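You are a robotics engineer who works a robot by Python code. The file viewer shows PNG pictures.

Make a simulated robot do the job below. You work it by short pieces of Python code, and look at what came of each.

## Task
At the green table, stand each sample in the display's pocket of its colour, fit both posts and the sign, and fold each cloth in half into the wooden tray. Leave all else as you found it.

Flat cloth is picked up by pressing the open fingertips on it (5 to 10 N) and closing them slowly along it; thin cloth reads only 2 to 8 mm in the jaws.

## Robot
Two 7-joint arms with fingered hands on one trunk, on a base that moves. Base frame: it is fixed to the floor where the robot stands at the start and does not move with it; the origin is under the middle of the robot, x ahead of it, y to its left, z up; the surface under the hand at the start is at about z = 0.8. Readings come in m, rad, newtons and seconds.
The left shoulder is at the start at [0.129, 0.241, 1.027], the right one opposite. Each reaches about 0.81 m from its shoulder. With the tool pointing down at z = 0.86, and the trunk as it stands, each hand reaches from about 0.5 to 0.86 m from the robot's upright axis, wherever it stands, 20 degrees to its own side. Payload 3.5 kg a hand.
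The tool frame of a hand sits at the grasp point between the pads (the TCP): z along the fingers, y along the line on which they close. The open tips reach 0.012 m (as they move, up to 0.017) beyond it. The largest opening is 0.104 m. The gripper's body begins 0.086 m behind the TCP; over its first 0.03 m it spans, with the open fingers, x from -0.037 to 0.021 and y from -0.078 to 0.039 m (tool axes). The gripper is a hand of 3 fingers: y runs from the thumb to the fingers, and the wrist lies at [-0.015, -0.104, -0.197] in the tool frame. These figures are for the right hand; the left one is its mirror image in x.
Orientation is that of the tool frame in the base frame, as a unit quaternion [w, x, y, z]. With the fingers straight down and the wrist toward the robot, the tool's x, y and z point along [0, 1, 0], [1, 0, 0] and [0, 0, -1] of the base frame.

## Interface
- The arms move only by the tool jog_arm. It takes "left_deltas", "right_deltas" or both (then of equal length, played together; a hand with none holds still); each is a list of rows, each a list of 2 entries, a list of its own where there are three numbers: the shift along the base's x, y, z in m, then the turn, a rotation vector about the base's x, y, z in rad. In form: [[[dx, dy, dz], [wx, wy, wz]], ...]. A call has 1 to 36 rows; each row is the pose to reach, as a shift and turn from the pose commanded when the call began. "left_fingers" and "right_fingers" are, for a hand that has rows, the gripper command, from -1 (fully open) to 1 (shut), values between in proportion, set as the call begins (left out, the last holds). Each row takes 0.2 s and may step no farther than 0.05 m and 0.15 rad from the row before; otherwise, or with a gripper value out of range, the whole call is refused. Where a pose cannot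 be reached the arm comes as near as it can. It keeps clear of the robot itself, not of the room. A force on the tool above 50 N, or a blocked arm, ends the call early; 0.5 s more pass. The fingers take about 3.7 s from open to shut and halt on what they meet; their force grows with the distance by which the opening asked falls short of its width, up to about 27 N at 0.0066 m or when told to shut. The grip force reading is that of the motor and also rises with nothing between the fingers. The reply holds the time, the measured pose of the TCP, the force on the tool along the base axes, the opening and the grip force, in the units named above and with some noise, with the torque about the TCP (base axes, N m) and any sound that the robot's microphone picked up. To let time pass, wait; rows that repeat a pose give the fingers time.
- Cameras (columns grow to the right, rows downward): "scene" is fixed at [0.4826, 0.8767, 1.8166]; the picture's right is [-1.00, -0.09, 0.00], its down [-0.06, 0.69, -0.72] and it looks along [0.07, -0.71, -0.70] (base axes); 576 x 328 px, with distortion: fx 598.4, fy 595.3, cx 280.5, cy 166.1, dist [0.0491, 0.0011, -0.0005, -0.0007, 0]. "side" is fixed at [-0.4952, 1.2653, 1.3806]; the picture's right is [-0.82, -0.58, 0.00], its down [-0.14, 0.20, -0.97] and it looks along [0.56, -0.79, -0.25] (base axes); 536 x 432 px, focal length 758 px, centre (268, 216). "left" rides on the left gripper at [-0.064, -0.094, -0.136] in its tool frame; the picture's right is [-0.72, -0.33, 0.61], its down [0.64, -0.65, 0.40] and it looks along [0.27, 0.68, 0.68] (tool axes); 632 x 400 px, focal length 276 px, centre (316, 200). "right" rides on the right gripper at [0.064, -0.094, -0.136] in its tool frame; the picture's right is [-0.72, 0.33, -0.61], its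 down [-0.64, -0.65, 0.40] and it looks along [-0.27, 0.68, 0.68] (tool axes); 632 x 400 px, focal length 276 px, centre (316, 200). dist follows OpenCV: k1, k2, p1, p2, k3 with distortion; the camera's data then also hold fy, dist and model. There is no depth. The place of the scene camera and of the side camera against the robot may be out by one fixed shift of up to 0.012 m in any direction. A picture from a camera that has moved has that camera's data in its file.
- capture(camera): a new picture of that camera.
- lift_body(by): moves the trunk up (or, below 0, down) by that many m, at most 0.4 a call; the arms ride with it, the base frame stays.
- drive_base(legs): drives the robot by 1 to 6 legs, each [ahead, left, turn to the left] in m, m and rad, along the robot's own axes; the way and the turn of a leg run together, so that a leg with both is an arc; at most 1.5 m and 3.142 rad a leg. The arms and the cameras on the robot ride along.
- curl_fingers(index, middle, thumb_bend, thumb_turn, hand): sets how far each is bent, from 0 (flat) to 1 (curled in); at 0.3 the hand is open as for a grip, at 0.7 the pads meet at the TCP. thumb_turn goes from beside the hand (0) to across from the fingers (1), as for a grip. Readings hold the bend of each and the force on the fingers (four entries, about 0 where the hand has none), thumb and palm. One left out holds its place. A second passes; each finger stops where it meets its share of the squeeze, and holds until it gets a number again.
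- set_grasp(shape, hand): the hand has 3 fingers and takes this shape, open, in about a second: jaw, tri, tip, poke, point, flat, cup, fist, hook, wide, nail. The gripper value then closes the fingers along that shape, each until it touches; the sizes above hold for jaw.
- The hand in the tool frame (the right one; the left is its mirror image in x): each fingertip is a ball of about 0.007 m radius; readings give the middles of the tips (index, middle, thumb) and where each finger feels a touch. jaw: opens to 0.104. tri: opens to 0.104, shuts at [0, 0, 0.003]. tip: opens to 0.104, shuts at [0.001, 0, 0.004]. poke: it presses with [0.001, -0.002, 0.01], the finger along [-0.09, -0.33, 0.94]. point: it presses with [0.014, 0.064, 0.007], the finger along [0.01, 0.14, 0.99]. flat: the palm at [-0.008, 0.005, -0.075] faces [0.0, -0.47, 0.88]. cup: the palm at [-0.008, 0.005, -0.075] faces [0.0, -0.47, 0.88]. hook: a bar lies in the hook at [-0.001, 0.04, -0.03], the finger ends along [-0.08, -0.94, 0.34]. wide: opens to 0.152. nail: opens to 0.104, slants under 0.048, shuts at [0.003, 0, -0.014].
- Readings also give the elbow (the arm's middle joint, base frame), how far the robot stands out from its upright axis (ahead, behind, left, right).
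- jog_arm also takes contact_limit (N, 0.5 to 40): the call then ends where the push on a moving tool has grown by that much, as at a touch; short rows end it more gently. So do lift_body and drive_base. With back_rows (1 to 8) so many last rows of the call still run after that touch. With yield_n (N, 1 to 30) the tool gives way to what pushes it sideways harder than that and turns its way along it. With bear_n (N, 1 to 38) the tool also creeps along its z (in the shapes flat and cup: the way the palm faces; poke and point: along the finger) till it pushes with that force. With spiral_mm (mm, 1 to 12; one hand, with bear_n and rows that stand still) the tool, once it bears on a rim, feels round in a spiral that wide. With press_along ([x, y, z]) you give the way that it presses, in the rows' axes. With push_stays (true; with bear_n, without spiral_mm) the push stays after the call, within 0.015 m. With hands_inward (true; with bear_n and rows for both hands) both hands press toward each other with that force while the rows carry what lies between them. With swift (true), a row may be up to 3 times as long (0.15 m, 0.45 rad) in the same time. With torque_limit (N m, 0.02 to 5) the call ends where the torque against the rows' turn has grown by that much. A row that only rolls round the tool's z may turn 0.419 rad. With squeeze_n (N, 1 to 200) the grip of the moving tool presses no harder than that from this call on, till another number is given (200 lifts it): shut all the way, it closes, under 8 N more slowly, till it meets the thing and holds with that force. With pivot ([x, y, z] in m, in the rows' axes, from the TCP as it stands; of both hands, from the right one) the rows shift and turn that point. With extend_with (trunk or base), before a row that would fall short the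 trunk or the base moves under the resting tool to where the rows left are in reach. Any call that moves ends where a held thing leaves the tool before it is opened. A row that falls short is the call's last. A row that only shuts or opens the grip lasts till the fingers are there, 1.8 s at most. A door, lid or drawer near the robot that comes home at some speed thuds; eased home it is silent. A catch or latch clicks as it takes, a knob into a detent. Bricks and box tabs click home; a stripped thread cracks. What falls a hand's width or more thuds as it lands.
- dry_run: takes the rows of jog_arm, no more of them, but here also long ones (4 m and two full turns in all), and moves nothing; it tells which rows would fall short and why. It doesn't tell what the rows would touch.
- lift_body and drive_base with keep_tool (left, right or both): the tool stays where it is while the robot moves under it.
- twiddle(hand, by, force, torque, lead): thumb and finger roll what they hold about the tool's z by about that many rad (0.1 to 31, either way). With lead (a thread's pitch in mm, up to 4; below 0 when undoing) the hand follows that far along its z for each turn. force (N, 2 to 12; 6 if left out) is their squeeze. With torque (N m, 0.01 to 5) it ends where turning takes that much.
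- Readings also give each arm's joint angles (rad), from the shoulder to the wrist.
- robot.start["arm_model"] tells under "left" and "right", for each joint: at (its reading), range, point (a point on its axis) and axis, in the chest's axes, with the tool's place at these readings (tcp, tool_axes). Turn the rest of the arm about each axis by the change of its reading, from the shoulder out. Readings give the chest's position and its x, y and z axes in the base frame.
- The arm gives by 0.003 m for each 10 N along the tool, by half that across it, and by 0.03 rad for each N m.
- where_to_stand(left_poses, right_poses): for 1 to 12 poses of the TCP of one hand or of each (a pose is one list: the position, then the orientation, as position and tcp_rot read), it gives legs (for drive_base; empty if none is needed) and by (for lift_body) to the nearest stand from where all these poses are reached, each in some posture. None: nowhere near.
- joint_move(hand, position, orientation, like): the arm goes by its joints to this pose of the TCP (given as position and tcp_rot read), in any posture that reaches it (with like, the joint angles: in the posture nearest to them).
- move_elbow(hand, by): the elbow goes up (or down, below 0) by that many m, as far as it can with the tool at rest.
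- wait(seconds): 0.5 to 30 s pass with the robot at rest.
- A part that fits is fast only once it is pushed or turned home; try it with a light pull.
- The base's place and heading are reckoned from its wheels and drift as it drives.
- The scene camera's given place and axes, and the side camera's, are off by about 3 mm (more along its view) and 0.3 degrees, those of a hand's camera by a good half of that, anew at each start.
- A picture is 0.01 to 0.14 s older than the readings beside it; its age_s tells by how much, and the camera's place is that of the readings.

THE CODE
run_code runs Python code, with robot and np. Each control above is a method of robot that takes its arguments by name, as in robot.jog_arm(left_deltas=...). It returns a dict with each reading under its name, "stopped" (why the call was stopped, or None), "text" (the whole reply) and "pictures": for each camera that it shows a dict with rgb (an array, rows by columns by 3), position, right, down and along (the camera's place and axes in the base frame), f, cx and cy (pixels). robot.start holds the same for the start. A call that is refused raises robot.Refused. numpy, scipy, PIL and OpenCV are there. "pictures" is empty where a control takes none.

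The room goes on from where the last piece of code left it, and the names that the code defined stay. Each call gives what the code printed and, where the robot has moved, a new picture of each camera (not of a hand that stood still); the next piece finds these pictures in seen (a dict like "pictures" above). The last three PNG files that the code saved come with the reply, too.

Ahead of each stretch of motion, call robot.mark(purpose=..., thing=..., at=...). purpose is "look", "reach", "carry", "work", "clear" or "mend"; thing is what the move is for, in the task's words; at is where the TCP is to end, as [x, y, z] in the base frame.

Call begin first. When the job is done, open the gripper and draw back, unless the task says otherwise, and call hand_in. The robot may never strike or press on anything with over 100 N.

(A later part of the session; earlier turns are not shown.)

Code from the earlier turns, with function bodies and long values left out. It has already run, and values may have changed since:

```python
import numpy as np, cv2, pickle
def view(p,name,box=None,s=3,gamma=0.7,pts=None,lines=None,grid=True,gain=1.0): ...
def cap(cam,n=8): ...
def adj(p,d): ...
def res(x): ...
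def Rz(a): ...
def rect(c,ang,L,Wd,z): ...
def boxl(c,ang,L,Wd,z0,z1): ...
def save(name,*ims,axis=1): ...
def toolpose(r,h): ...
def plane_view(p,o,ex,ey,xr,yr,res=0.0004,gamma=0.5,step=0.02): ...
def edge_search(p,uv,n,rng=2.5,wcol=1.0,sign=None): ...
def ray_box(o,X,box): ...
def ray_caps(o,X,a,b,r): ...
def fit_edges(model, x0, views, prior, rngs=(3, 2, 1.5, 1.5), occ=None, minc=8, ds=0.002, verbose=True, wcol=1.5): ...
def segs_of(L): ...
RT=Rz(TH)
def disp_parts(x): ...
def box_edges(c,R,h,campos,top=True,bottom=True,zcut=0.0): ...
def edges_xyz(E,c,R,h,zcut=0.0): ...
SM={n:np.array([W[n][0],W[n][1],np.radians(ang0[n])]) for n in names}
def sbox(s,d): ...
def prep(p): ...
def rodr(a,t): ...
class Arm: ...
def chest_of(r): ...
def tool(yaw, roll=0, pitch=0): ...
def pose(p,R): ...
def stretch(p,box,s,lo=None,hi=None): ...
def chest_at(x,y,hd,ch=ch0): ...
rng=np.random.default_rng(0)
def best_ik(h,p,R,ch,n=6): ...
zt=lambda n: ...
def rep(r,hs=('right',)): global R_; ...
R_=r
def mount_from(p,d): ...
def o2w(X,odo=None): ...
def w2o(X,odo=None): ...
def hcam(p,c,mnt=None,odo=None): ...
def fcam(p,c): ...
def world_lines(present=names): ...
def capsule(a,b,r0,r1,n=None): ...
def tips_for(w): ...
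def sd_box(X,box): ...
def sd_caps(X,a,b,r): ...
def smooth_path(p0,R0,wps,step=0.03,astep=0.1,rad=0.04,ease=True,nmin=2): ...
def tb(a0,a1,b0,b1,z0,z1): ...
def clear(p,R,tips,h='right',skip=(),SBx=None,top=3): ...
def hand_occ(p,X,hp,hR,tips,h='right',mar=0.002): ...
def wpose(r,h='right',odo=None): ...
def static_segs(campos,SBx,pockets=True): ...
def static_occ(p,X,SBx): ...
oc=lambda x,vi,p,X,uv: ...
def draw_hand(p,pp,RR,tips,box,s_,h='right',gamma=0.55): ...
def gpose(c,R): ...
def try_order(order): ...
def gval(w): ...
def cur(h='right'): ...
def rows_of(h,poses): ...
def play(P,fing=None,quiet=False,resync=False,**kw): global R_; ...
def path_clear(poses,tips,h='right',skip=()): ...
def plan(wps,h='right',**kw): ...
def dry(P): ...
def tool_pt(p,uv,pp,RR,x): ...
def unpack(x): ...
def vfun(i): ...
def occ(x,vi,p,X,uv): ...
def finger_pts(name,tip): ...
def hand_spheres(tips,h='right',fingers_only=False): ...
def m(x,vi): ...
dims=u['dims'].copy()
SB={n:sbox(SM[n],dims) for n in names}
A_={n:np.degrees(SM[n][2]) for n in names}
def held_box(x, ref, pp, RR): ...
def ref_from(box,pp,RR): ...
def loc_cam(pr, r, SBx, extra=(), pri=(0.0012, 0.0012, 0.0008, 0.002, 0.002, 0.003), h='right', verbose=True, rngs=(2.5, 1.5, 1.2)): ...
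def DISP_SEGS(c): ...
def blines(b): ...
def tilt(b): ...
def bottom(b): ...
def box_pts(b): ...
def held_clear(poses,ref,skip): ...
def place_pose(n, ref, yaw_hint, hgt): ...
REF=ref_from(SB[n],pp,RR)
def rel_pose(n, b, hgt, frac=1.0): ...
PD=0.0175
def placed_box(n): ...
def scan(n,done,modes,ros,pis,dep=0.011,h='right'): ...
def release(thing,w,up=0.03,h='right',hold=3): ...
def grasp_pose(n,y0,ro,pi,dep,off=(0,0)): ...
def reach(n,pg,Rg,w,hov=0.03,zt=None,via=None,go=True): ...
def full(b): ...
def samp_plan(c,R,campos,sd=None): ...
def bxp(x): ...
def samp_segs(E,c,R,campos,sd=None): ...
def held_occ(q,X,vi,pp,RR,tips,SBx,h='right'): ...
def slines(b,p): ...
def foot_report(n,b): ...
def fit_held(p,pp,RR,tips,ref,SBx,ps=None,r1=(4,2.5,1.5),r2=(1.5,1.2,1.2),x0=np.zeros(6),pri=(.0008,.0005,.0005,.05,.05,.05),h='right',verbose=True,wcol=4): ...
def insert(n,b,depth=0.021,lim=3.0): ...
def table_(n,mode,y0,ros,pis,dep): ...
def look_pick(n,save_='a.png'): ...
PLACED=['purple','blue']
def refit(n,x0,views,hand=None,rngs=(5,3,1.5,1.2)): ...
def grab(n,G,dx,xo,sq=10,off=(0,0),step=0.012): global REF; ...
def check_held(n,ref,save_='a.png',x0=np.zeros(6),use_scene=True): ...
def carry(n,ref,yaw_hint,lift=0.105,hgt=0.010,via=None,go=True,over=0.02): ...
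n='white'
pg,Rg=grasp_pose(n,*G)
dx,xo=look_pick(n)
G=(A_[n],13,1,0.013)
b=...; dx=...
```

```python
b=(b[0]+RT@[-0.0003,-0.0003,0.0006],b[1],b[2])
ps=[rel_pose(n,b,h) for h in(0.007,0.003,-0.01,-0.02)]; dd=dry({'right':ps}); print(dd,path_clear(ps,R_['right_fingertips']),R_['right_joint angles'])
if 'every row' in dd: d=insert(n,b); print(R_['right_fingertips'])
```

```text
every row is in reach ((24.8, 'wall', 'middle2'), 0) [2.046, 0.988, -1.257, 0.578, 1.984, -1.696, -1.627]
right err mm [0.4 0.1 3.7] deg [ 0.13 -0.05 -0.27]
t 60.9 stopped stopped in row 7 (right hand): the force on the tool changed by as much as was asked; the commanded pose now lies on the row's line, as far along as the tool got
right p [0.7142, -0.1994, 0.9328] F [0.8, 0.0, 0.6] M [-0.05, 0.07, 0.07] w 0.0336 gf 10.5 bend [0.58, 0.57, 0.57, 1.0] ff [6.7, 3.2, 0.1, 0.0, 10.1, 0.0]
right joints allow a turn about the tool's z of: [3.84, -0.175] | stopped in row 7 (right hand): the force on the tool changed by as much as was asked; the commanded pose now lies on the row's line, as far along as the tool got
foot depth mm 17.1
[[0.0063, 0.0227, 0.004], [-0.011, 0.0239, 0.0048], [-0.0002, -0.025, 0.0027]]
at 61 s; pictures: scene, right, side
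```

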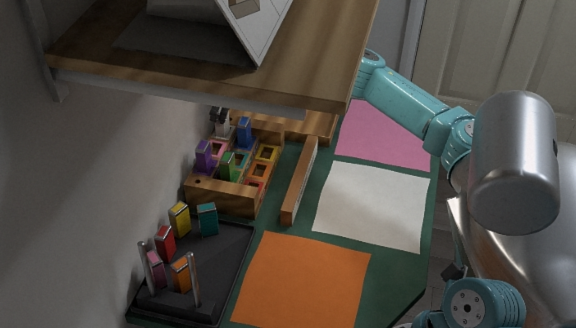

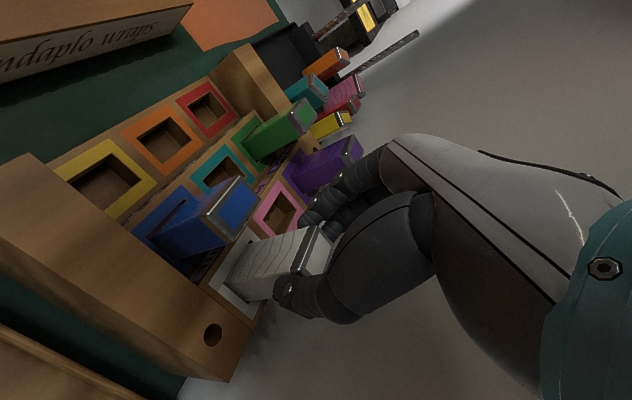

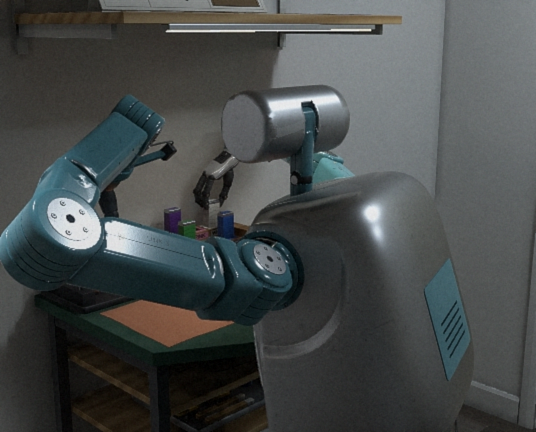

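```python
SB['white']=placed_box('white'); PLACED.append('white')
def opt_grasp(n,mode,y0,gone=(),dep=0.006,gap=0.006,N=1500,ros=(-30,50),pis=(0,8),placed=()):
    w=dims[0] if mode=='N' else dims[1]; S1={k:v for k,v in SB.items() if k!=n and k not in gone}; S1.update({k:placed_box(k) for k in placed}); out=[]
    for i in range(N):
        ro=rng.uniform(*ros); pi=rng.uniform(*pis); oa=rng.uniform(-1,1)*(gap/2-0.0012); ol=rng.uniform(-1,1)*(0.001 if mode=='N' else 0.006); dy=rng.uniform(-3,3)
        dd=dep+(w/2+.007)*np.sin(np.radians(abs(pi)))+0.0085*np.sin(np.radians(abs(ro)))
        pg,R=grasp_pose(n,y0+dy,ro,pi,dd,(oa,ol)); a=clear(pg,R,tips_for(w+gap),SBx=S1,top=2)
        out.append((a[0][0],round(ro),round(pi,1),round(oa*1e3,1),round(ol*1e3,1),round(dy,1),round(dd*1e3,1),a))
    for o in sorted(out)[::-1][:4]: print(n,o)
opt_grasp('yellow','N',A_['yellow'],ros=(5,35))
opt_grasp('red','N',A_['red'],ros=(5,35))
opt_grasp('red','N',A_['red'],gone=('yellow',),ros=(5,35))
```

```text
yellow (2.7, 13, 7.6, -1.8, -0.6, 2.9, np.float64(11.3), [(2.7, 'red', 'index1'), (5.2, 'wall', 'middle1')])
yellow (2.7, 5, 7.5, -0.6, 0.7, 2.8, np.float64(10.1), [(2.7, 'wall', 'middle0'), (2.8, 'red', 'index1')])
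yellow (2.5, 11, 7.2, -1.5, 0.4, -1.3, np.float64(10.7), [(2.5, 'red', 'index1'), (2.9, 'wall', 'middle1')])
yellow (2.5, 10, 7.2, -1.3, 0.2, 0.1, np.float64(10.7), [(2.5, 'red', 'index1'), (3.3, 'wall', 'middle1')])
red (2.1, 12, 0.1, -0.5, -0.6, -0.1, np.float64(7.8), [(2.1, 'pink', 'middle1'), (2.2, 'yellow', 'thumb2')])
red (2.0, 13, 0.2, 0.1, 0.7, -2.5, np.float64(8.0), [(2.0, 'pink', 'middle1'), (2.5, 'yellow', 'thumb2')])
red (1.8, 16, 0.2, -0.0, 0.0, -2.7, np.float64(8.4), [(1.8, 'pink', 'index1'), (2.0, 'yellow', 'thumb1')])
red (1.8, 13, 0.6, 0.6, -1.0, -0.7, np.float64(8.2), [(1.8, 'pink', 'index1'), (2.3, 'yellow', 'thumb1')])
red (4.5, 10, 6.3, -1.5, 0.4, -3.0, np.float64(10.3), [(4.5, 'pink', 'middle1'), (9.4, 'wall', 'flange')])
red (4.2, 15, 6.7, -1.7, -0.8, -2.1, np.float64(11.1), [(4.2, 'pink', 'middle1'), (11.6, 'wall', 'middle2')])
red (4.2, 14, 8.0, -1.1, -0.5, -2.7, np.float64(11.6), [(4.2, 'pink', 'middle1'), (11.7, 'wall', 'middle2')])
red (4.2, 11, 6.8, -1.3, -0.9, -2.2, np.float64(10.7), [(4.2, 'pink', 'index1'), (9.6, 'wall', 'flange')])
at 61 s; pictures: none, as the robot has not moved
```

```python
release('white sample',0.046,up=0.04)
n='yellow'; G=(A_[n]+1,12,6,0.0115); OFF=(-0.0012,0); pg,Rg=grasp_pose(n,*G,OFF)
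def reach(n,pg,Rg,w,hov=0.03,zt=None,via=None,go=True,back=0.0,minc=2.5):
    p0,R0=cur(); zt=zt or max(p0[2],pg[2]+hov+0.035); bk=RT@[-back,0,0]
    wps=(via or [])+[(np.r_[pg[:2],zt]+2*bk,Rg,0.05),(pg+[0,0,hov]+bk,Rg)]
    ps=plan(wps); c=path_clear(ps,tips_for(max(w,R_['right_grip_width']))); d=dry({'right':ps}); print(len(ps),'hand',c,d)
    if go and c[0][0]>minc and 'every row' in d:
        robot.mark(purpose='reach',thing=n+' sample',at=w2o(pg).tolist()); play({'right':ps},{'right':gval(w)}); return True
    print('NOT MOVED'); return False
if reach(n,pg,Rg,0.0445,via=[(RT@np.array([0.715,0.06,0.975]),tool(68,13,3),0.05)],zt=0.95,back=0.004): dx,xo=look_pick(n)
```

```text
right err mm [-0.3  0.8  0.5] deg [ 0.11 -0.01  0.01]
t 63.4 stopped None
right p [0.7139, -0.1986, 0.9733] F [0.2, -0.1, -0.2] M [0.04, -0.02, 0.03] w 0.045 gf 0.1 bend [0.52, 0.52, 0.53, 1.0] ff [0.0, 0.0, 0.0, 0.1, 0.0, 0.0]
right joints allow a turn about the tool's z of: [3.84, 0.0]
13 hand ((7.5, 'wall', 'middle1'), 12) every row is in reach
right err mm [-0.5  0.3 -0.6] deg [-0.13  0.13  0.18]
t 66.4 stopped None
right p [0.76, 0.068, 0.9128] F [0.2, 0.2, 0.5] M [-0.07, 0.01, 0.01] w 0.0447 gf 0.0 bend [0.53, 0.53, 0.52, 1.0] ff [0.0, 0.0, 0.1, 0.0, 0.0, 0.0]
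right joints allow a turn about the tool's z of: [2.793, -0.873]
hand offset mm [ 0.3  -0.09  1.13] deg [-0.06  0.09  0.06] [373] 0.24 0.79
sample off mm [-0.28 -0.13] deg -0.07 [138] 0.782608695652174
at 66 s; pictures: scene, right, side, a.png
```

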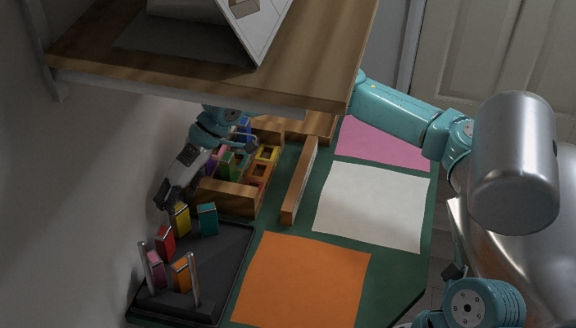

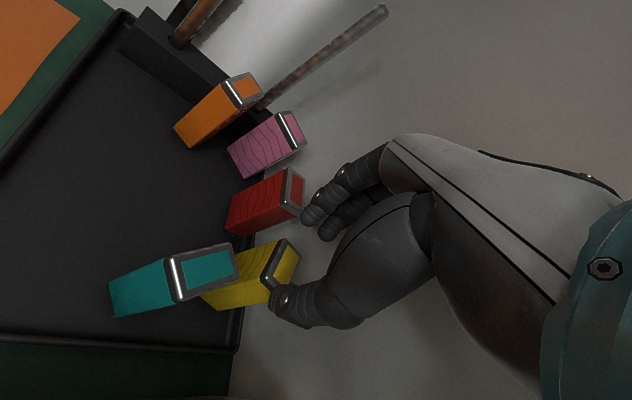

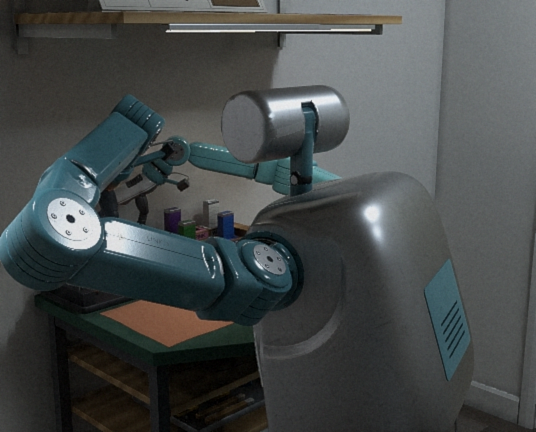

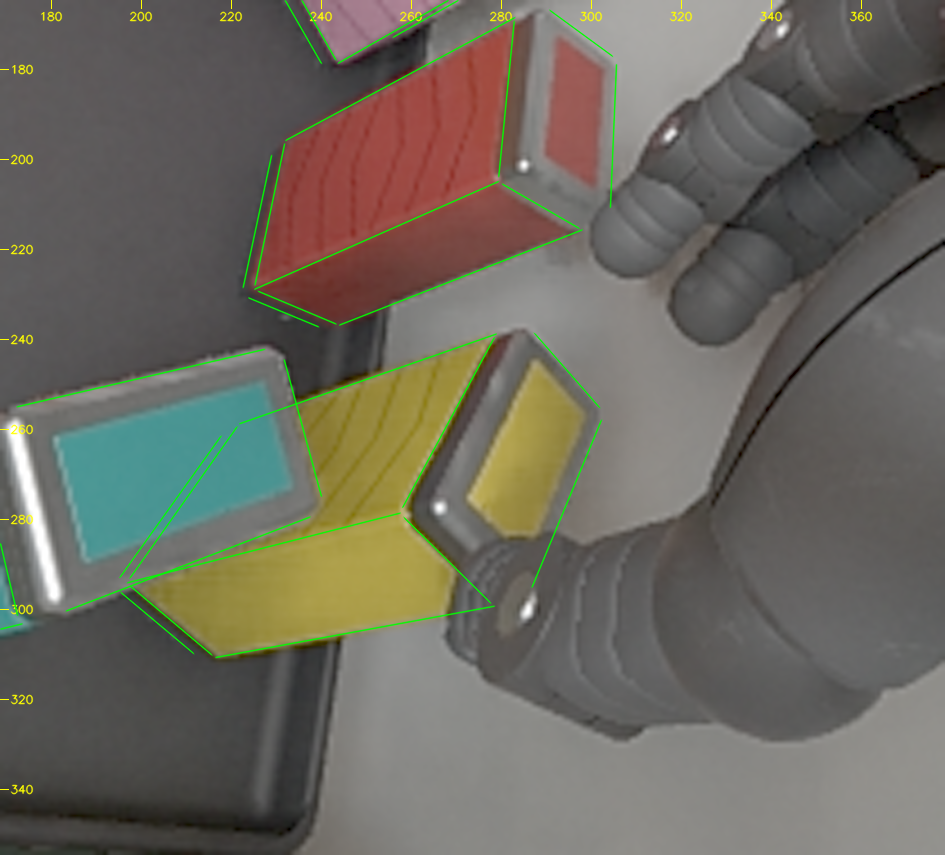

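```python
def fit_held(p,pp,RR,tips,ref,SBx,ps=None,r1=(4,2.5,1.5),r2=(1.5,1.2,1.2),x0=np.zeros(6),pri=(.0008,.0005,.0005,.05,.05,.05),h='right',verbose=True,wcol=4,dark=False):
    vs=[p]+([ps] if ps is not None else [])
    def run(x1,rngs,drop,pri):
        E=[[e for e in samp_plan(*full(held_box(x1,ref,pp,RR)),v['position']) if not drop(e)] for v in vs]
        mm=lambda x,vi: samp_segs(E[vi],*full(held_box(x,ref,pp,RR)),vs[vi]['position'])
        oc=lambda x,vi,q,X,uv: held_occ(q,X,vi,pp,RR,tips,SBx,h)
        return fit_edges(mm,x1,vs,pri,rngs=rngs,occ=oc,ds=0.0015,verbose=False,minc=5,wcol=wcol)
    x,info=run(x0,r1,lambda e:not(e[0]=='v' or (e[0]==('c' if dark else 's') and e[3]==-1)),np.array(pri)*[.3,.3,.3,1,1,1])
    x,info=run(x,r2,lambda e:e[0]==('s' if dark else 'c') and e[3]==-1,pri)
    b=held_box(x,ref,pp,RR)
    if verbose: print('held shift mm',(x[:3]*1000).round(2),'deg',np.degrees(x[3:]).round(2),info['n'],round(info['med'],2),round(info['inl'],2),'sd',(info['sd']*[1e3,1e3,1e3,57,57,57]).round(2))
    return b,x
def grab(n,G,dx,xo,sq=10,off=(0,0),step=0.012,w=None):
    global REF
    SM[n]=SM[n]+[xo[0],xo[1],0.6*xo[2]]; SB[n]=sbox(SM[n],dims)
    pg,Rg=grasp_pose(n,G[0]+np.degrees(0.6*xo[2]),*G[1:],off=off); pc=pg-dx[:3]*[1,1,0.5]
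    ps=plan([(pc+[0,0,0.02],Rg,0.005),(pc,Rg)],step=step)
    print('clear',path_clear([(p+dx[:3]*[1,1,.5],R) for p,R in ps],R_['right_fingertips'] if w is None else tips_for(w),skip=(n,)))
    r=play({'right':ps},None if w is None else {'right':gval(w)},quiet=True); print('down: w',r['right_grip_width'],r['right_finger forces'],r['right_wrist_force'])
    if r['stopped'] or max(r['right_finger forces'])>0.5: rep(r); print('TOUCHED'); return False
    r=play({'right':[cur()]},{'right':1.0},squeeze_n=sq); print(r['right_fingertips'])
    Pg=cap('right',4); oth={k:v for k,v in SB.items() if k!=n}
    pp,RR=wpose(r); pp=pp+dx[:3]*[1,1,.5]; p=adj(hcam(Pg,'right'),np.r_[dx[:3]*[1,1,.5],0,0,0]); ref=ref_from(SB[n],pp,RR)
    b,xh=fit_held(p,pp,RR,r['right_fingertips'],ref,oth,dark=True); print('tilt',tilt(b))
    view(p,'g.png',(190,150,370,330),4,0.5,lines=slines(b,p)+[l for k,v in oth.items() if k not in PLACED for l in slines(v,p)])
    REF=ref_from(b,pp,RR)
    ff=r['right_finger forces']; return min(ff[0],ff[1])>1.0 and np.abs(tilt(b)).max()<4
if grab(n,G,dx,xo,off=(-0.001,0),w=0.0417,step=0.008):
    p1,R1=place_pose(n,REF,80,0.010); p0,R0=cur()
    via=[(RT@np.array([0.66,0.14,0.992]),R1,0.05),(RT@np.array([0.625,0.05,0.975]),R1,0.04),(np.r_[p1[:2],0.96],R1,0.03),(p1,R1)]
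    def carry2(n,ref,wps,minh=1.5):
        ps=plan(wps); c1=path_clear(ps[3:],R_['right_fingertips'],skip=(n,)); c2=held_clear(ps[3:],ref,(n,)); d=dry({'right':ps}); print(len(ps),'hand',c1,'held',c2,d)
        if c1[0][0]>minh and c2[0][0]>4 and 'every row' in d:
            robot.mark(purpose='carry',thing=n+' sample',at=w2o(wps[-1][0]-[0,0,0.01+PD]).tolist()); play({'right':ps}); SB.pop(n); return True
        print('NOT MOVED'); return False
    if carry2(n,REF,[(p0+[0,0,0.03],R0,0.01),(p0+RT@[-0.008,0,0.108],R0,0.02)]+via): b,pp,RR,dx=check_held(n,REF)
```

```text
clear ((1.8, 'red', 'index1'), 5)
down: w 0.042 [0.1, 0.0, 0.0, 0.0, 0.0, 0.0] [1.0, -0.2, 0.8]
right err mm [-0.3  0.2 -0.5] deg [-0.24  0.17  0.21]
t 68.9 stopped None
right p [0.7636, 0.0674, 0.8823] F [0.8, -0.3, 1.0] M [-0.06, 0.12, 0.09] w 0.0339 gf 10.0 bend [0.58, 0.57, 0.56, 1.0] ff [6.1, 2.3, 0.1, 0.0, 8.6, 0.0]
right joints allow a turn about the tool's z of: [2.793, -0.873]
[[0.0055, 0.023, 0.004], [-0.0114, 0.0243, 0.0037], [0.0011, -0.0253, 0.0039]]
held shift mm [-0.9  -0.3   1.07] deg [ 0.39  0.13 -0.21] [139] 0.26 0.72 sd [0.24 0.42 0.53 0.26 0.22 0.24]
tilt [0.27 0.35]
18 hand ((12.0, 'wall', 'middle1'), 0) held [(9.9, 'tier0', 14), (13.5, 'blockR', 13)] every row is in reach
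right err mm [ 0.1 -0.1 -0.9] deg [-0.1  -0.25  0.19]
t 72.9 stopped None
right p [0.6065, -0.1829, 0.9171] F [-0.5, -0.3, 0.4] M [-0.06, -0.07, -0.01] w 0.0339 gf 9.6 bend [0.58, 0.57, 0.56, 1.0] ff [6.2, 2.5, 0.0, 0.0, 8.6, 0.0]
right joints allow a turn about the tool's z of: [2.793, -1.92]
hand offset mm [-0.2   0.37 -0.17] deg [-0.22 -0.09  0.01] [343] 0.13 0.94
held shift mm [ 1.3  -2.98  0.3 ] deg [-3.09 -0.3  -1.92] [150] 0.13 0.91 sd [0.23 0.34 0.37 0.25 0.2  0.21]
foot vs pocket (a,b,z) mm [-0.25  0.38  8.17] tilt [-0.78 -2.39] yaw 2.72
held shift mm [-0.4  -1.07  0.03] deg [-1.25  1.3  -2.13] [164, 107] 0.23 0.84 sd [0.12 0.22 0.28 0.19 0.1  0.17]
foot vs pocket (a,b,z) mm [-0.64 -0.2   8.87] tilt [ 0.71 -0.44] yaw 2.67
at 73 s; pictures: scene, right, side, g.png, a.png
```

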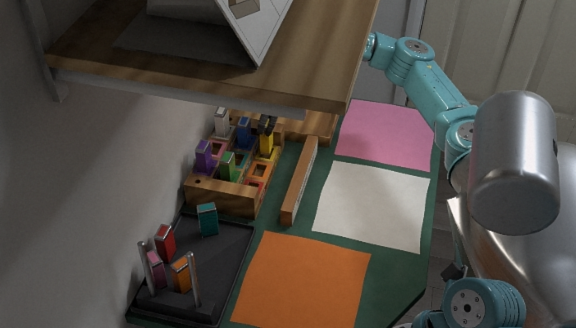

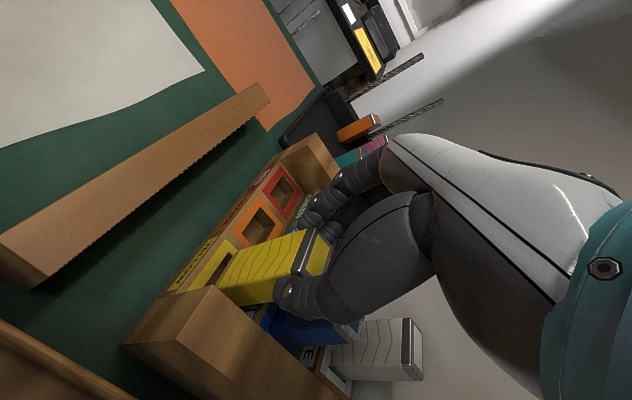

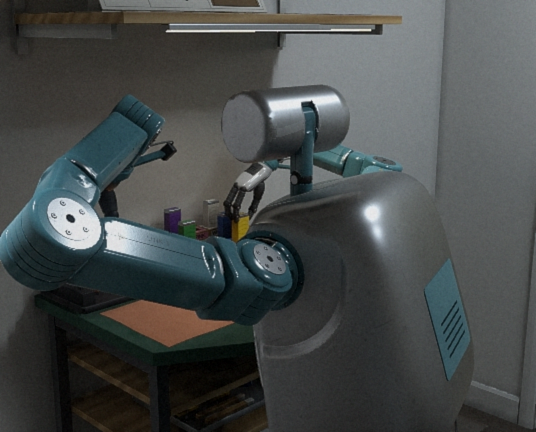

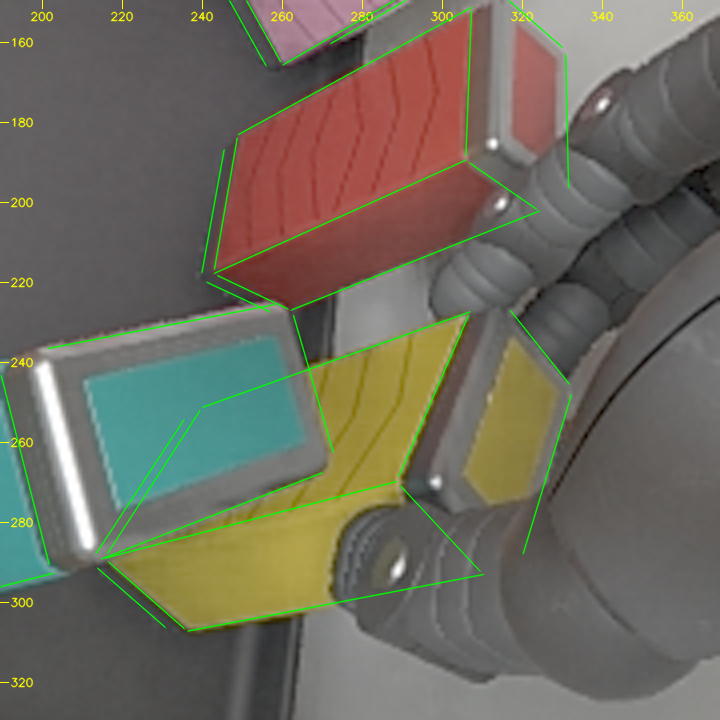

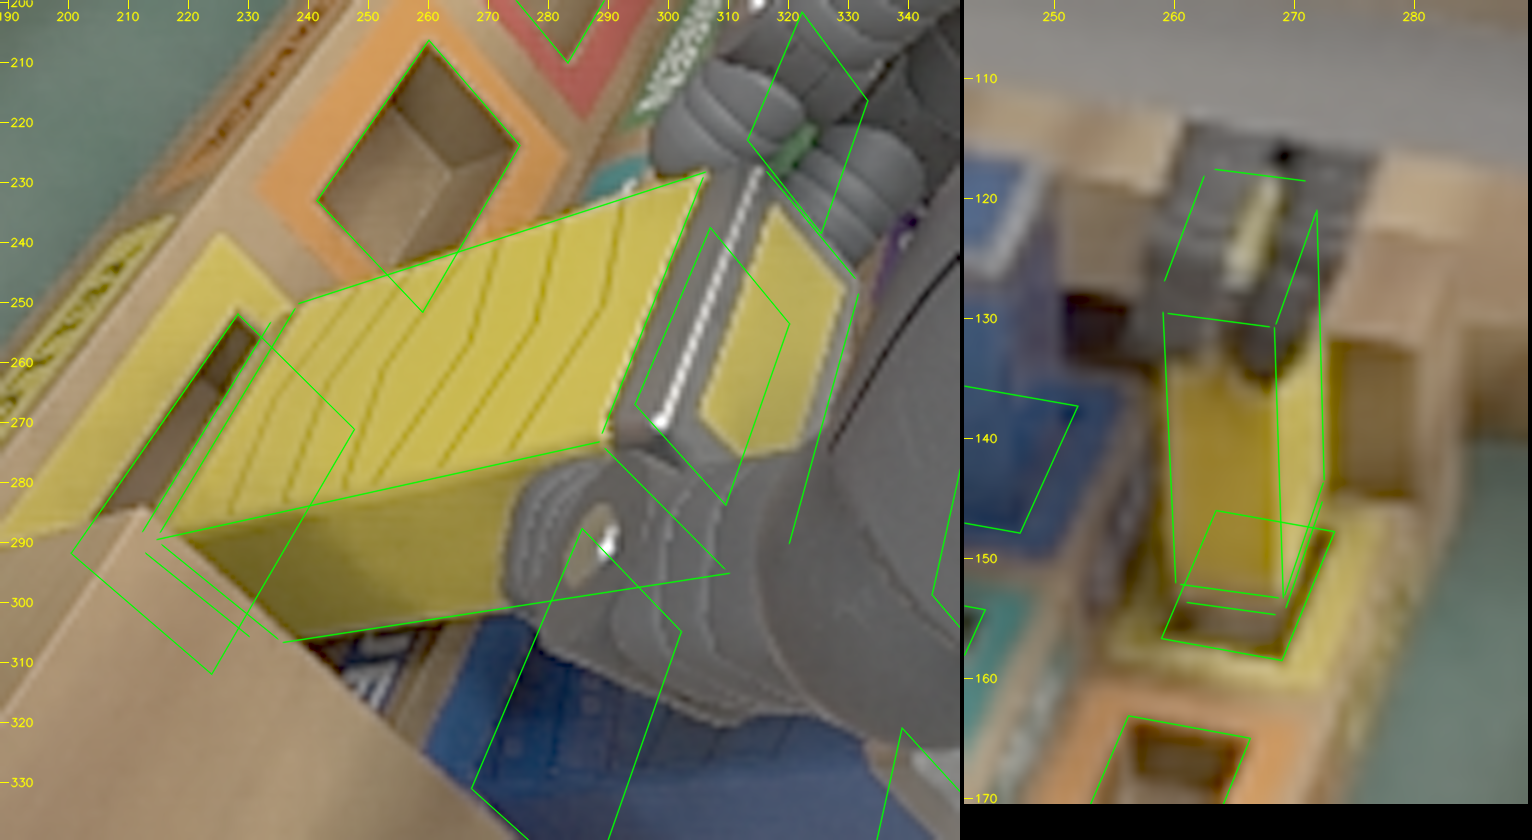

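```python
ps=[rel_pose(n,b,h) for h in(0.007,0.003,-0.01,-0.0178)]; dd=dry({'right':ps}); print(dd,path_clear(ps,R_['right_fingertips']))
if 'every row' in dd: d=insert(n,b); print(R_['right_fingertips'])
```

```text
every row is in reach ((5.2, 'blockR', 'thumb2'), 3)
right err mm [-0.4  0.3  1.6] deg [-0.06 -0.18 -0.01]
t 74.7 stopped None
right p [0.6059, -0.1814, 0.8897] F [0.2, 0.0, 3.2] M [-0.09, -0.01, 0.04] w 0.0339 gf 10.0 bend [0.58, 0.57, 0.56, 1.0] ff [6.4, 2.7, 0.1, 0.0, 9.3, 0.0]
right joints allow a turn about the tool's z of: [3.84, -1.92]
foot depth mm 19.5
[[0.0055, 0.023, 0.004], [-0.0114, 0.0243, 0.0037], [0.0011, -0.0253, 0.0039]]
at 75 s; pictures: scene, right, side
```

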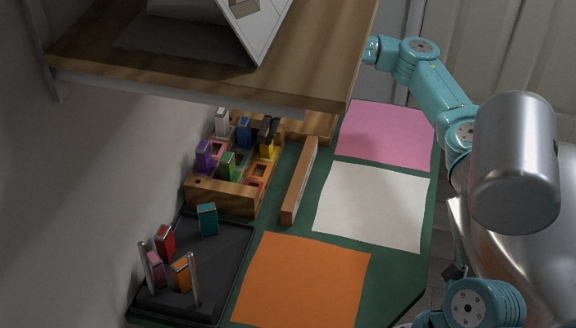

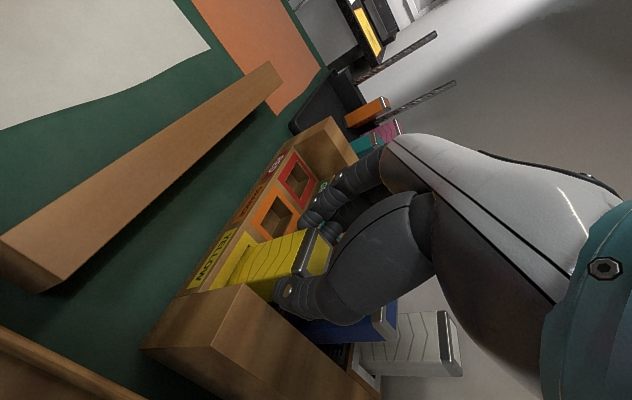

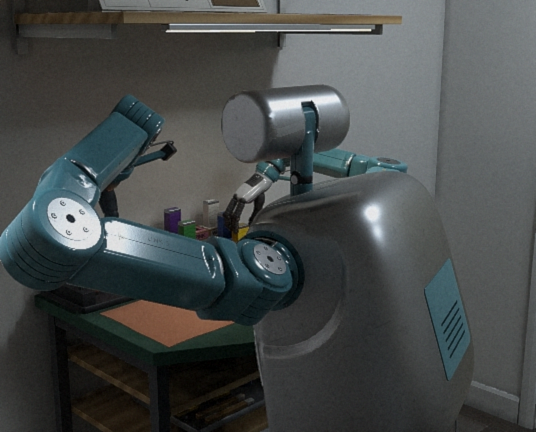

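```python
SB['yellow']=placed_box('yellow'); PLACED.append('yellow')
release('yellow sample',0.045,up=0.045)
n='red'; G=(A_[n]-1.5,13,6,0.012); OFF=(-0.001,0); pg,Rg=grasp_pose(n,*G,OFF)
if reach(n,pg,Rg,0.0455,via=[(RT@np.array([0.635,0.10,0.95]),Rg,0.06)],zt=0.94,back=0.003): dx,xo=look_pick(n)
```

```text
right err mm [-0.5 -0.   0.3] deg [-0.07 -0.17  0.  ]
t 77.2 stopped None
right p [0.6058, -0.1817, 0.9334] F [0.7, -0.1, 0.0] M [-0.01, 0.03, 0.05] w 0.0459 gf 0.0 bend [0.52, 0.53, 0.51, 1.0] ff [0.0, 0.0, 0.1, 0.1, 0.0, 0.0]
right joints allow a turn about the tool's z of: [2.618, -1.92]
15 hand ((12.6, 'red', 'thumb2'), 14) every row is in reach
right err mm [-0.3  0.2 -0.2] deg [-0.37  0.08  0.14]
t 80.5 stopped None
right p [0.7776, 0.1321, 0.9126] F [1.0, 0.6, 0.5] M [-0.12, 0.1, 0.07] w 0.0459 gf 0.1 bend [0.52, 0.53, 0.51, 1.0] ff [0.0, 0.1, 0.0, 0.0, 0.0, 0.1]
right joints allow a turn about the tool's z of: [2.793, -0.349]
hand offset mm [ 0.2  -0.32  1.06] deg [-0.01  0.05 -0.01] [280] 0.24 0.77
sample off mm [-0.63 -0.81] deg 0.21 [171] 0.7777777777777778
at 80 s; pictures: scene, right, side, a.png
```

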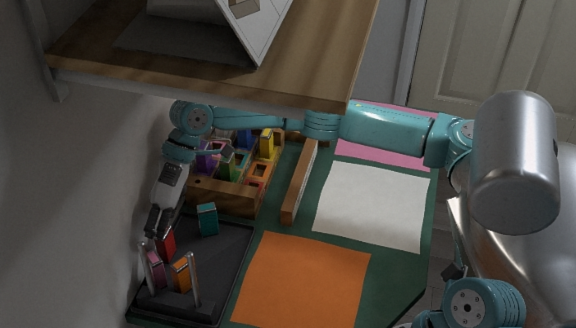

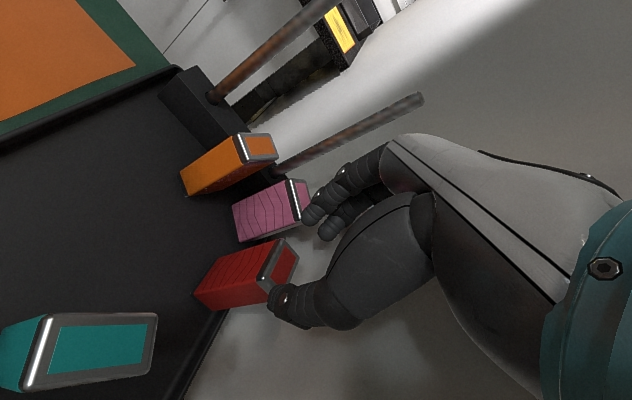

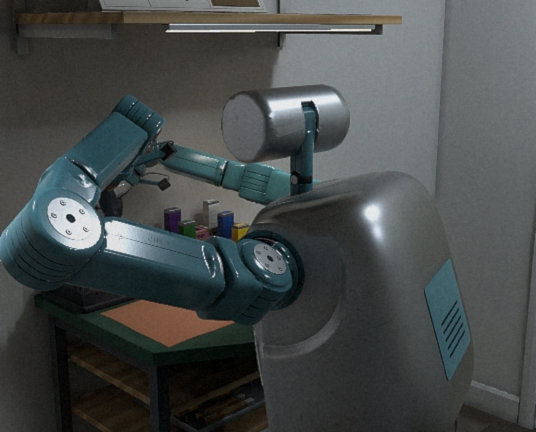

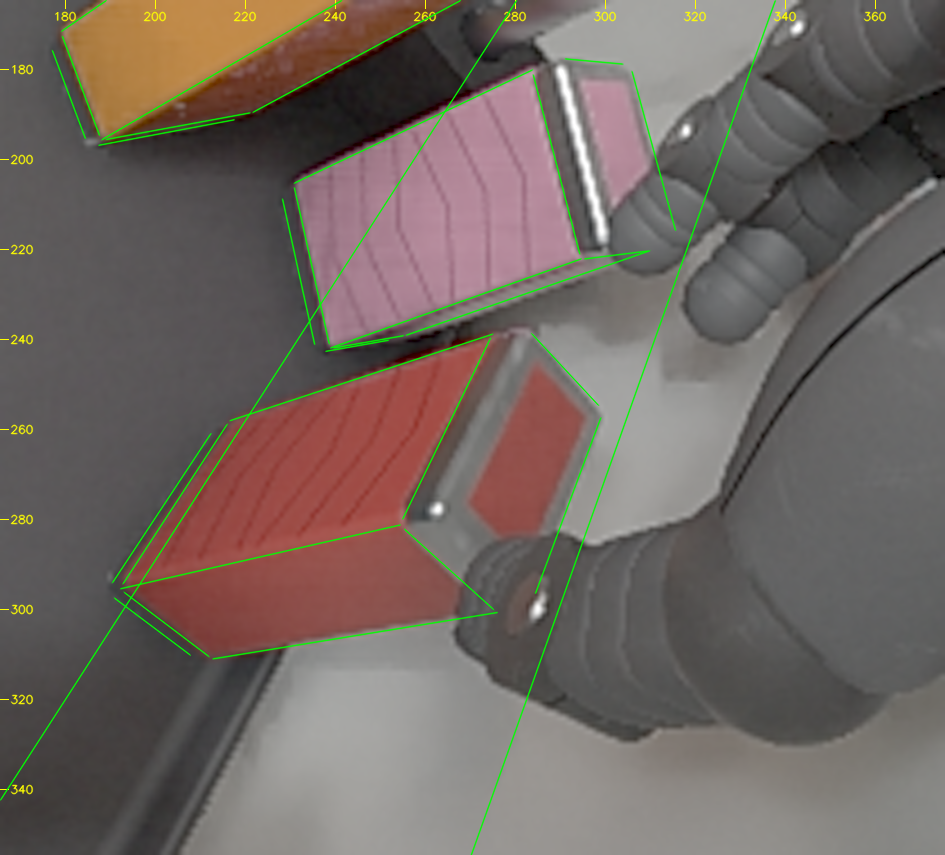

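```python
print('elbow',R_['right_elbow'])
if grab(n,G,dx,xo*[0.7,0.7,1],off=OFF,w=0.0425,step=0.008):
    p1,R1=place_pose(n,REF,80,0.010); p0,R0=cur()
    via=[(RT@np.array([0.64,0.17,0.99]),R1,0.05),(np.r_[p1[:2],0.97],R1,0.025),(p1,R1)]
    if carry2(n,REF,[(p0+[0,0,0.03],R0,0.01),(p0+RT@[-0.01,0,0.108],R0,0.02)]+via): b,pp,RR,dx=check_held(n,REF)
```

```text
elbow [0.481, -0.097, 1.029]
clear ((2.9, 'pink', 'middle1'), 5)
down: w 0.0435 [0.1, 0.0, 0.0, 0.0, 0.1, 0.1] [-0.2, -0.1, 0.5]
right err mm [-0.3  0.4  0.2] deg [-0.26  0.07  0.03]
t 83.2 stopped None
right p [0.7799, 0.1316, 0.8825] F [-0.1, 0.4, 0.5] M [-0.1, -0.03, 0.0] w 0.033 gf 10.1 bend [0.58, 0.58, 0.56, 1.0] ff [6.9, 3.2, 0.0, 0.1, 9.9, 0.0]
right joints allow a turn about the tool's z of: [2.967, -0.349]
[[0.0059, 0.0228, 0.0042], [-0.0108, 0.0232, 0.0035], [0.0006, -0.0249, 0.0026]]
held shift mm [-0.08 -1.47  0.74] deg [-1.19 -0.02 -0.58] [184] 0.16 0.89 sd [0.23 0.42 0.57 0.23 0.17 0.21]
tilt [-0.1  -1.03]
16 hand ((20.9, 'wall', 'middle1'), 0) held [(9.9, 'tier0', 12), (13.3, 'blockL', 10)] every row is in reach
right err mm [-0.3 -0.  -0.6] deg [-0.14  0.09  0.13]
t 86.8 stopped None
right p [0.6276, -0.0565, 0.9176] F [0.3, 0.2, 0.2] M [-0.1, 0.02, 0.04] w 0.0327 gf 9.7 bend [0.58, 0.58, 0.56, 1.0] ff [6.7, 3.1, 0.0, 0.0, 9.8, 0.0]
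right joints allow a turn about the tool's z of: [3.316, -2.443]
hand offset mm [-0.21  0.35 -0.04] deg [-0.23 -0.1  -0.02] [329] 0.15 0.92
held shift mm [ 0.25 -0.6  -0.48] deg [0.46 0.64 0.52] [181] 0.13 0.91 sd [0.19 0.34 0.46 0.19 0.13 0.22]
foot vs pocket (a,b,z) mm [-1.76 -1.27  9.77] tilt [0.63 0.68] yaw -0.45
held shift mm [-0.01 -0.15  0.15] deg [0.67 0.73 0.44] [182, 81] 0.18 0.89 sd [0.1  0.18 0.23 0.15 0.11 0.18]
foot vs pocket (a,b,z) mm [-1.48 -1.07  9.27] tilt [0.72 0.91] yaw -0.41
at 87 s; pictures: scene, right, side, g.png, a.png
```

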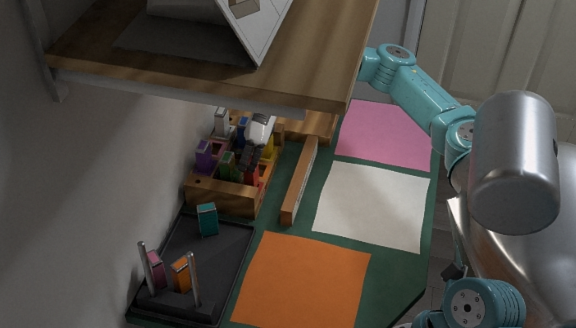

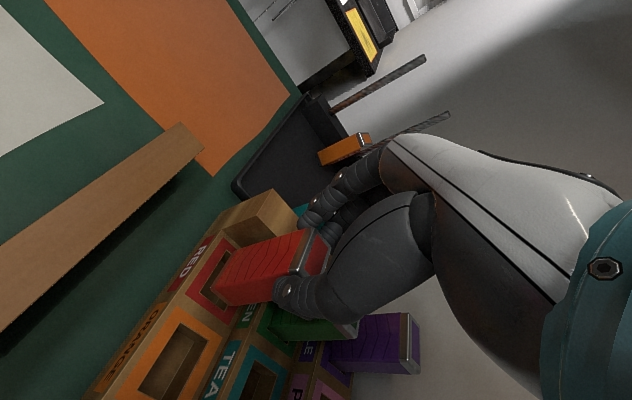

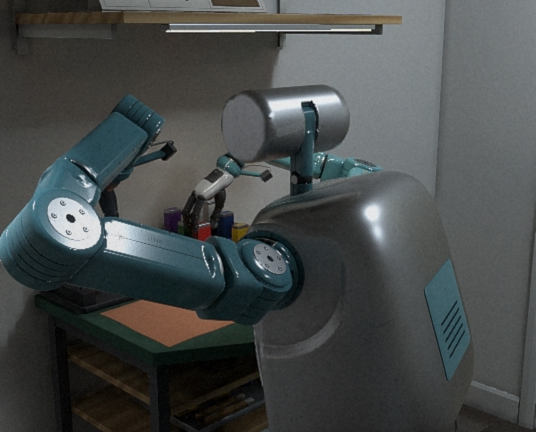

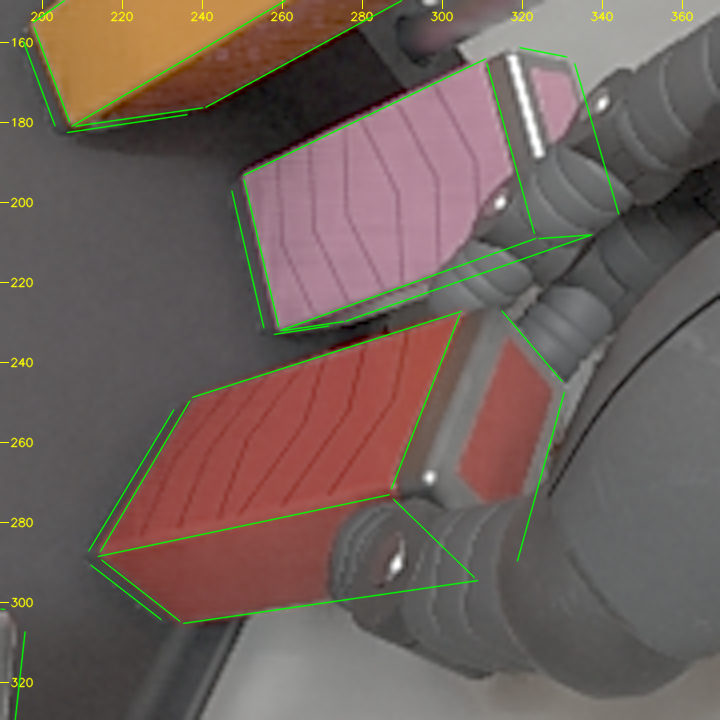

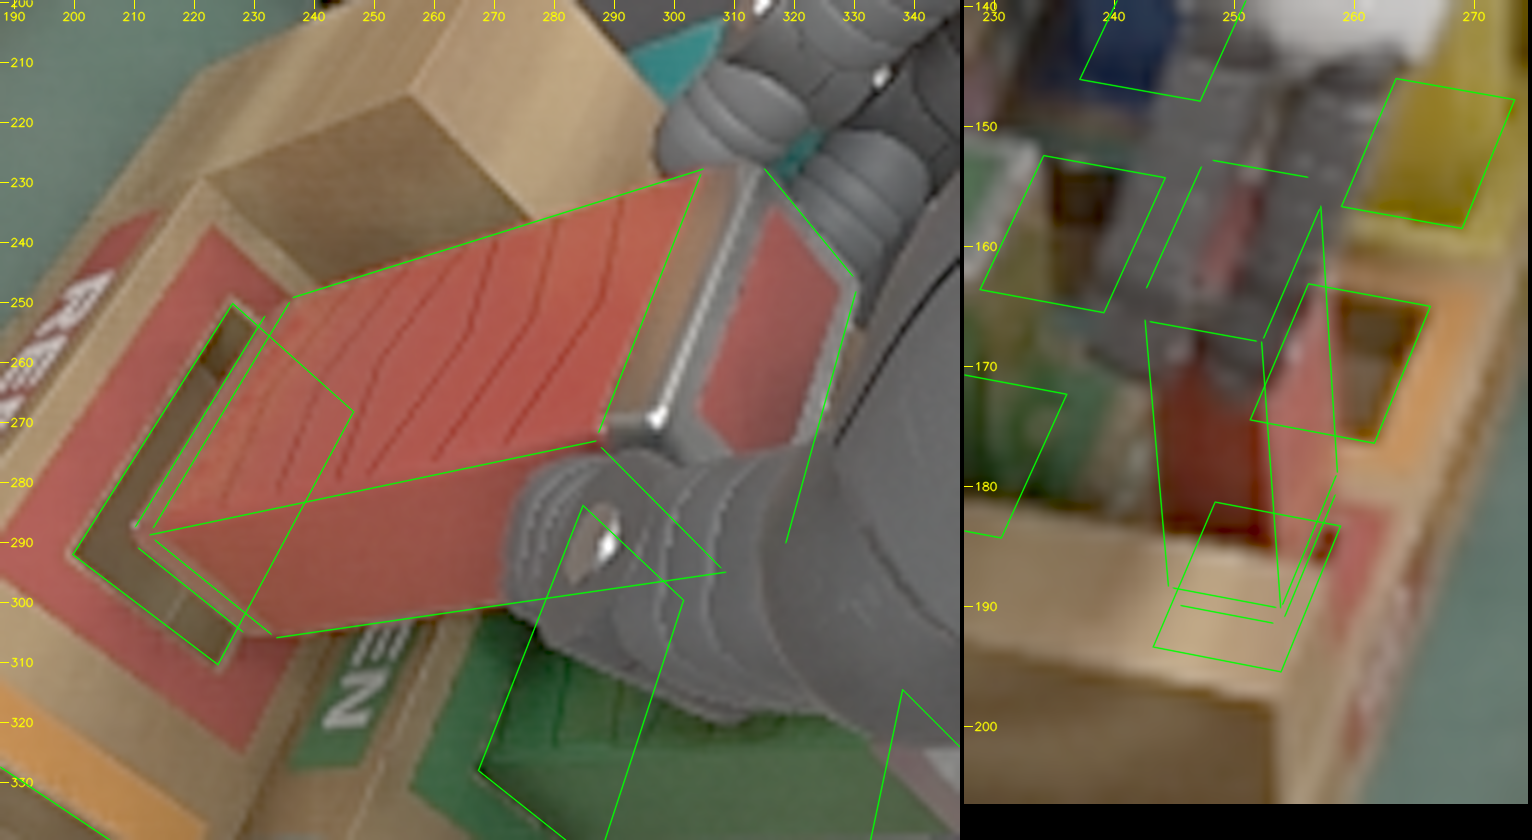

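```python
ps=[rel_pose(n,b,h) for h in(0.007,0.003,-0.01,-0.0178)]; dd=dry({'right':ps}); print(dd,path_clear(ps,R_['right_fingertips']))
if 'every row' in dd: d=insert(n,b,0.022); print(R_['right_fingertips'])
SB['red']=placed_box('red')
table_('orange','W',A_['orange']-90,(-25,-15,-5,0,5),(0,5),0.012)
table_('orange','N',A_['orange'],(0,),(0,5),0.012)
```

```text
every row is in reach ((9.0, 'blockL', 'index2'), 3)
right err mm [0.1 0.3 3.6] deg [-0.27 -0.07  0.22]
t 89.0 stopped stopped in row 7 (right hand): the force on the tool changed by as much as was asked; the commanded pose now lies on the row's line, as far along as the tool got
right p [0.6285, -0.0565, 0.8905] F [0.3, -0.1, 0.4] M [0.04, 0.05, 0.06] w 0.0327 gf 10.0 bend [0.58, 0.58, 0.56, 1.0] ff [6.7, 3.1, 0.0, 0.0, 9.9, 0.0]
right joints allow a turn about the tool's z of: [3.316, -2.443] | stopped in row 7 (right hand): the force on the tool changed by as much as was asked; the commanded pose now lies on the row's line, as far along as the tool got
foot depth mm 18.4
[[0.0052, 0.0219, 0.0043], [-0.0108, 0.0232, 0.0035], [-0.0005, -0.0259, 0.0027]]
-25 0 [(6.0, 'pink', 'index1'), (25.3, 'postB', 'thumb1')] [(5.3, 'blue', 'middle0')] 0.45 0.45
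-15 0 [(3.7, 'pink', 'index1'), (20.0, 'postB', 'thumb0')] [(13.8, 'blue', 'middle0')] 0.45 0.45
-5 0 [(1.6, 'pink', 'index1'), (2.5, 'postB', 'flange')] [(21.3, 'blue', 'middle0')] 0.45 0.45
0 0 [(-6.8, 'postB', 'flange'), (0.5, 'pink', 'index1')] [(22.9, 'green', 'index0')] 0.45 0.3
5 0 [(-14.5, 'postB', 'flange'), (-0.9, 'pink', 'index1')] [(19.6, 'green', 'index0')] 0.3 0.3
-25 5 [(7.8, 'pink', 'index2'), (22.5, 'postB', 'thumb1')] [(6.2, 'blue', 'middle0')] 0.45 0.3
-15 5 [(5.1, 'pink', 'index1'), (15.7, 'postB', 'palm')] [(14.2, 'blue', 'middle0')] 0.45 0.3
-5 5 [(-0.3, 'postB', 'palm'), (2.2, 'pink', 'index1')] [(21.5, 'blue', 'middle0')] 0.45 0.3
0 5 [(-10.0, 'postB', 'flange'), (0.9, 'pink', 'index1')] [(23.9, 'green', 'index1')] 0.45 0.3
5 5 [(-18.5, 'postB', 'flange'), (-0.2, 'pink', 'index1')] [(20.3, 'green', 'index0')] 0.3 0.3
0 0 [(1.0, 'postA', 'middle0'), (13.4, 'pink', 'middle1')] [(-5.1, 'red', 'middle1')] 0.45 0.45
0 5 [(4.4, 'postA', 'middle0'), (13.3, 'pink', 'middle1')] [(-3.6, 'yellow', 'thumb1')] 0.45 0.45
at 89 s; pictures: scene, right, side
```

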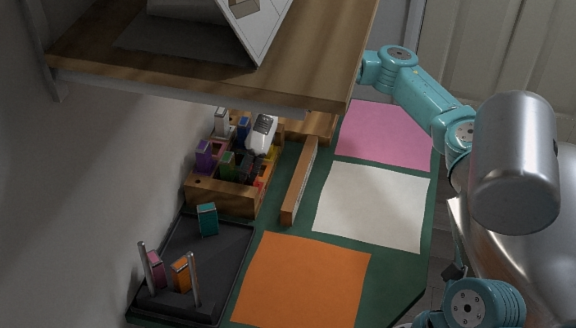

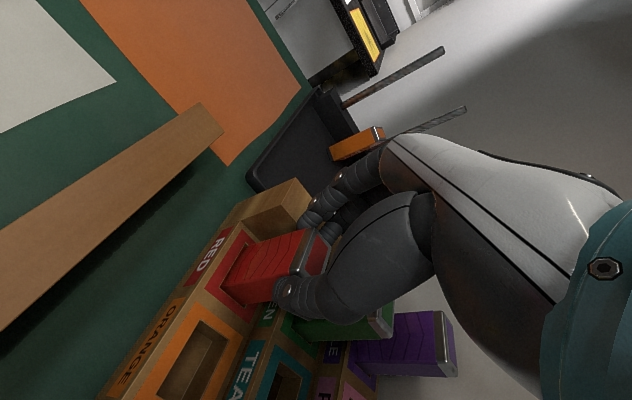

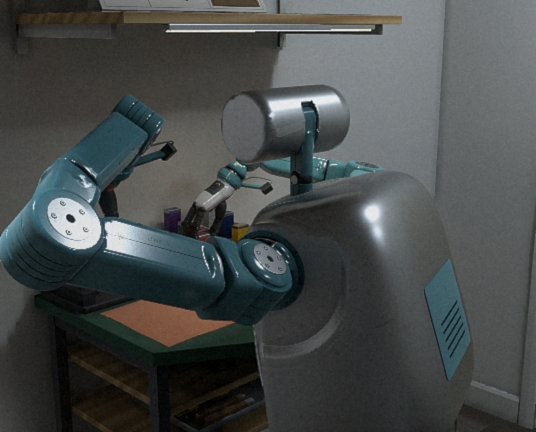

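```python
PLACED.append('red')
n='orange'; G=(A_[n]-90,-18,0,0.013); OFF=(0,0); pg,Rg=grasp_pose(n,*G,OFF)
print(clear(pg,Rg,tips_for(0.031),skip=(n,),top=5))
release('red sample',0.044,up=0.045)
if reach(n,pg,Rg,0.034,via=[(RT@np.array([0.645,0.24,0.955]),tool(-30,-15,0),0.05)],zt=0.94): dx,xo=look_pick(n)
```

```text
[(4.3, 'pink', 'index1'), (22.2, 'postB', 'thumb1'), (35.0, 'holder', 'thumb2'), (45.8, 'postA', 'index2'), (48.7, 'wall', 'index0')]
right err mm [-0.3 -0.3 -0.5] deg [0.01 0.11 0.  ]
t 91.5 stopped None
right p [0.6282, -0.0568, 0.935] F [0.9, -0.5, 0.5] M [0.01, 0.07, 0.08] w 0.0432 gf 0.0 bend [0.53, 0.53, 0.54, 1.0] ff [0.0, 0.1, 0.1, 0.0, 0.0, 0.0]
right joints allow a turn about the tool's z of: [3.491, -2.269]
25 hand ((15.2, 'orange', 'middle2'), 24) every row is in reach
right err mm [-0.2 -0.  -0.6] deg [-0.02 -0.29 -0.23]
t 96.9 stopped None
right p [0.7314, 0.207, 0.9125] F [0.8, -0.5, 0.7] M [0.04, 0.1, 0.07] w 0.0357 gf 0.0 bend [0.57, 0.57, 0.55, 1.0] ff [0.0, 0.1, 0.0, 0.1, 0.0, 0.0]
right joints allow a turn about the tool's z of: [0.873, -2.793]
hand offset mm [ 0.09 -1.17  0.04] deg [ 0.   -0.03  1.52] [49] 0.1 0.92
sample off mm [-1.41 -0.51] deg 1.89 [26] 1.0
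at 97 s; pictures: scene, right, side, a.png
```

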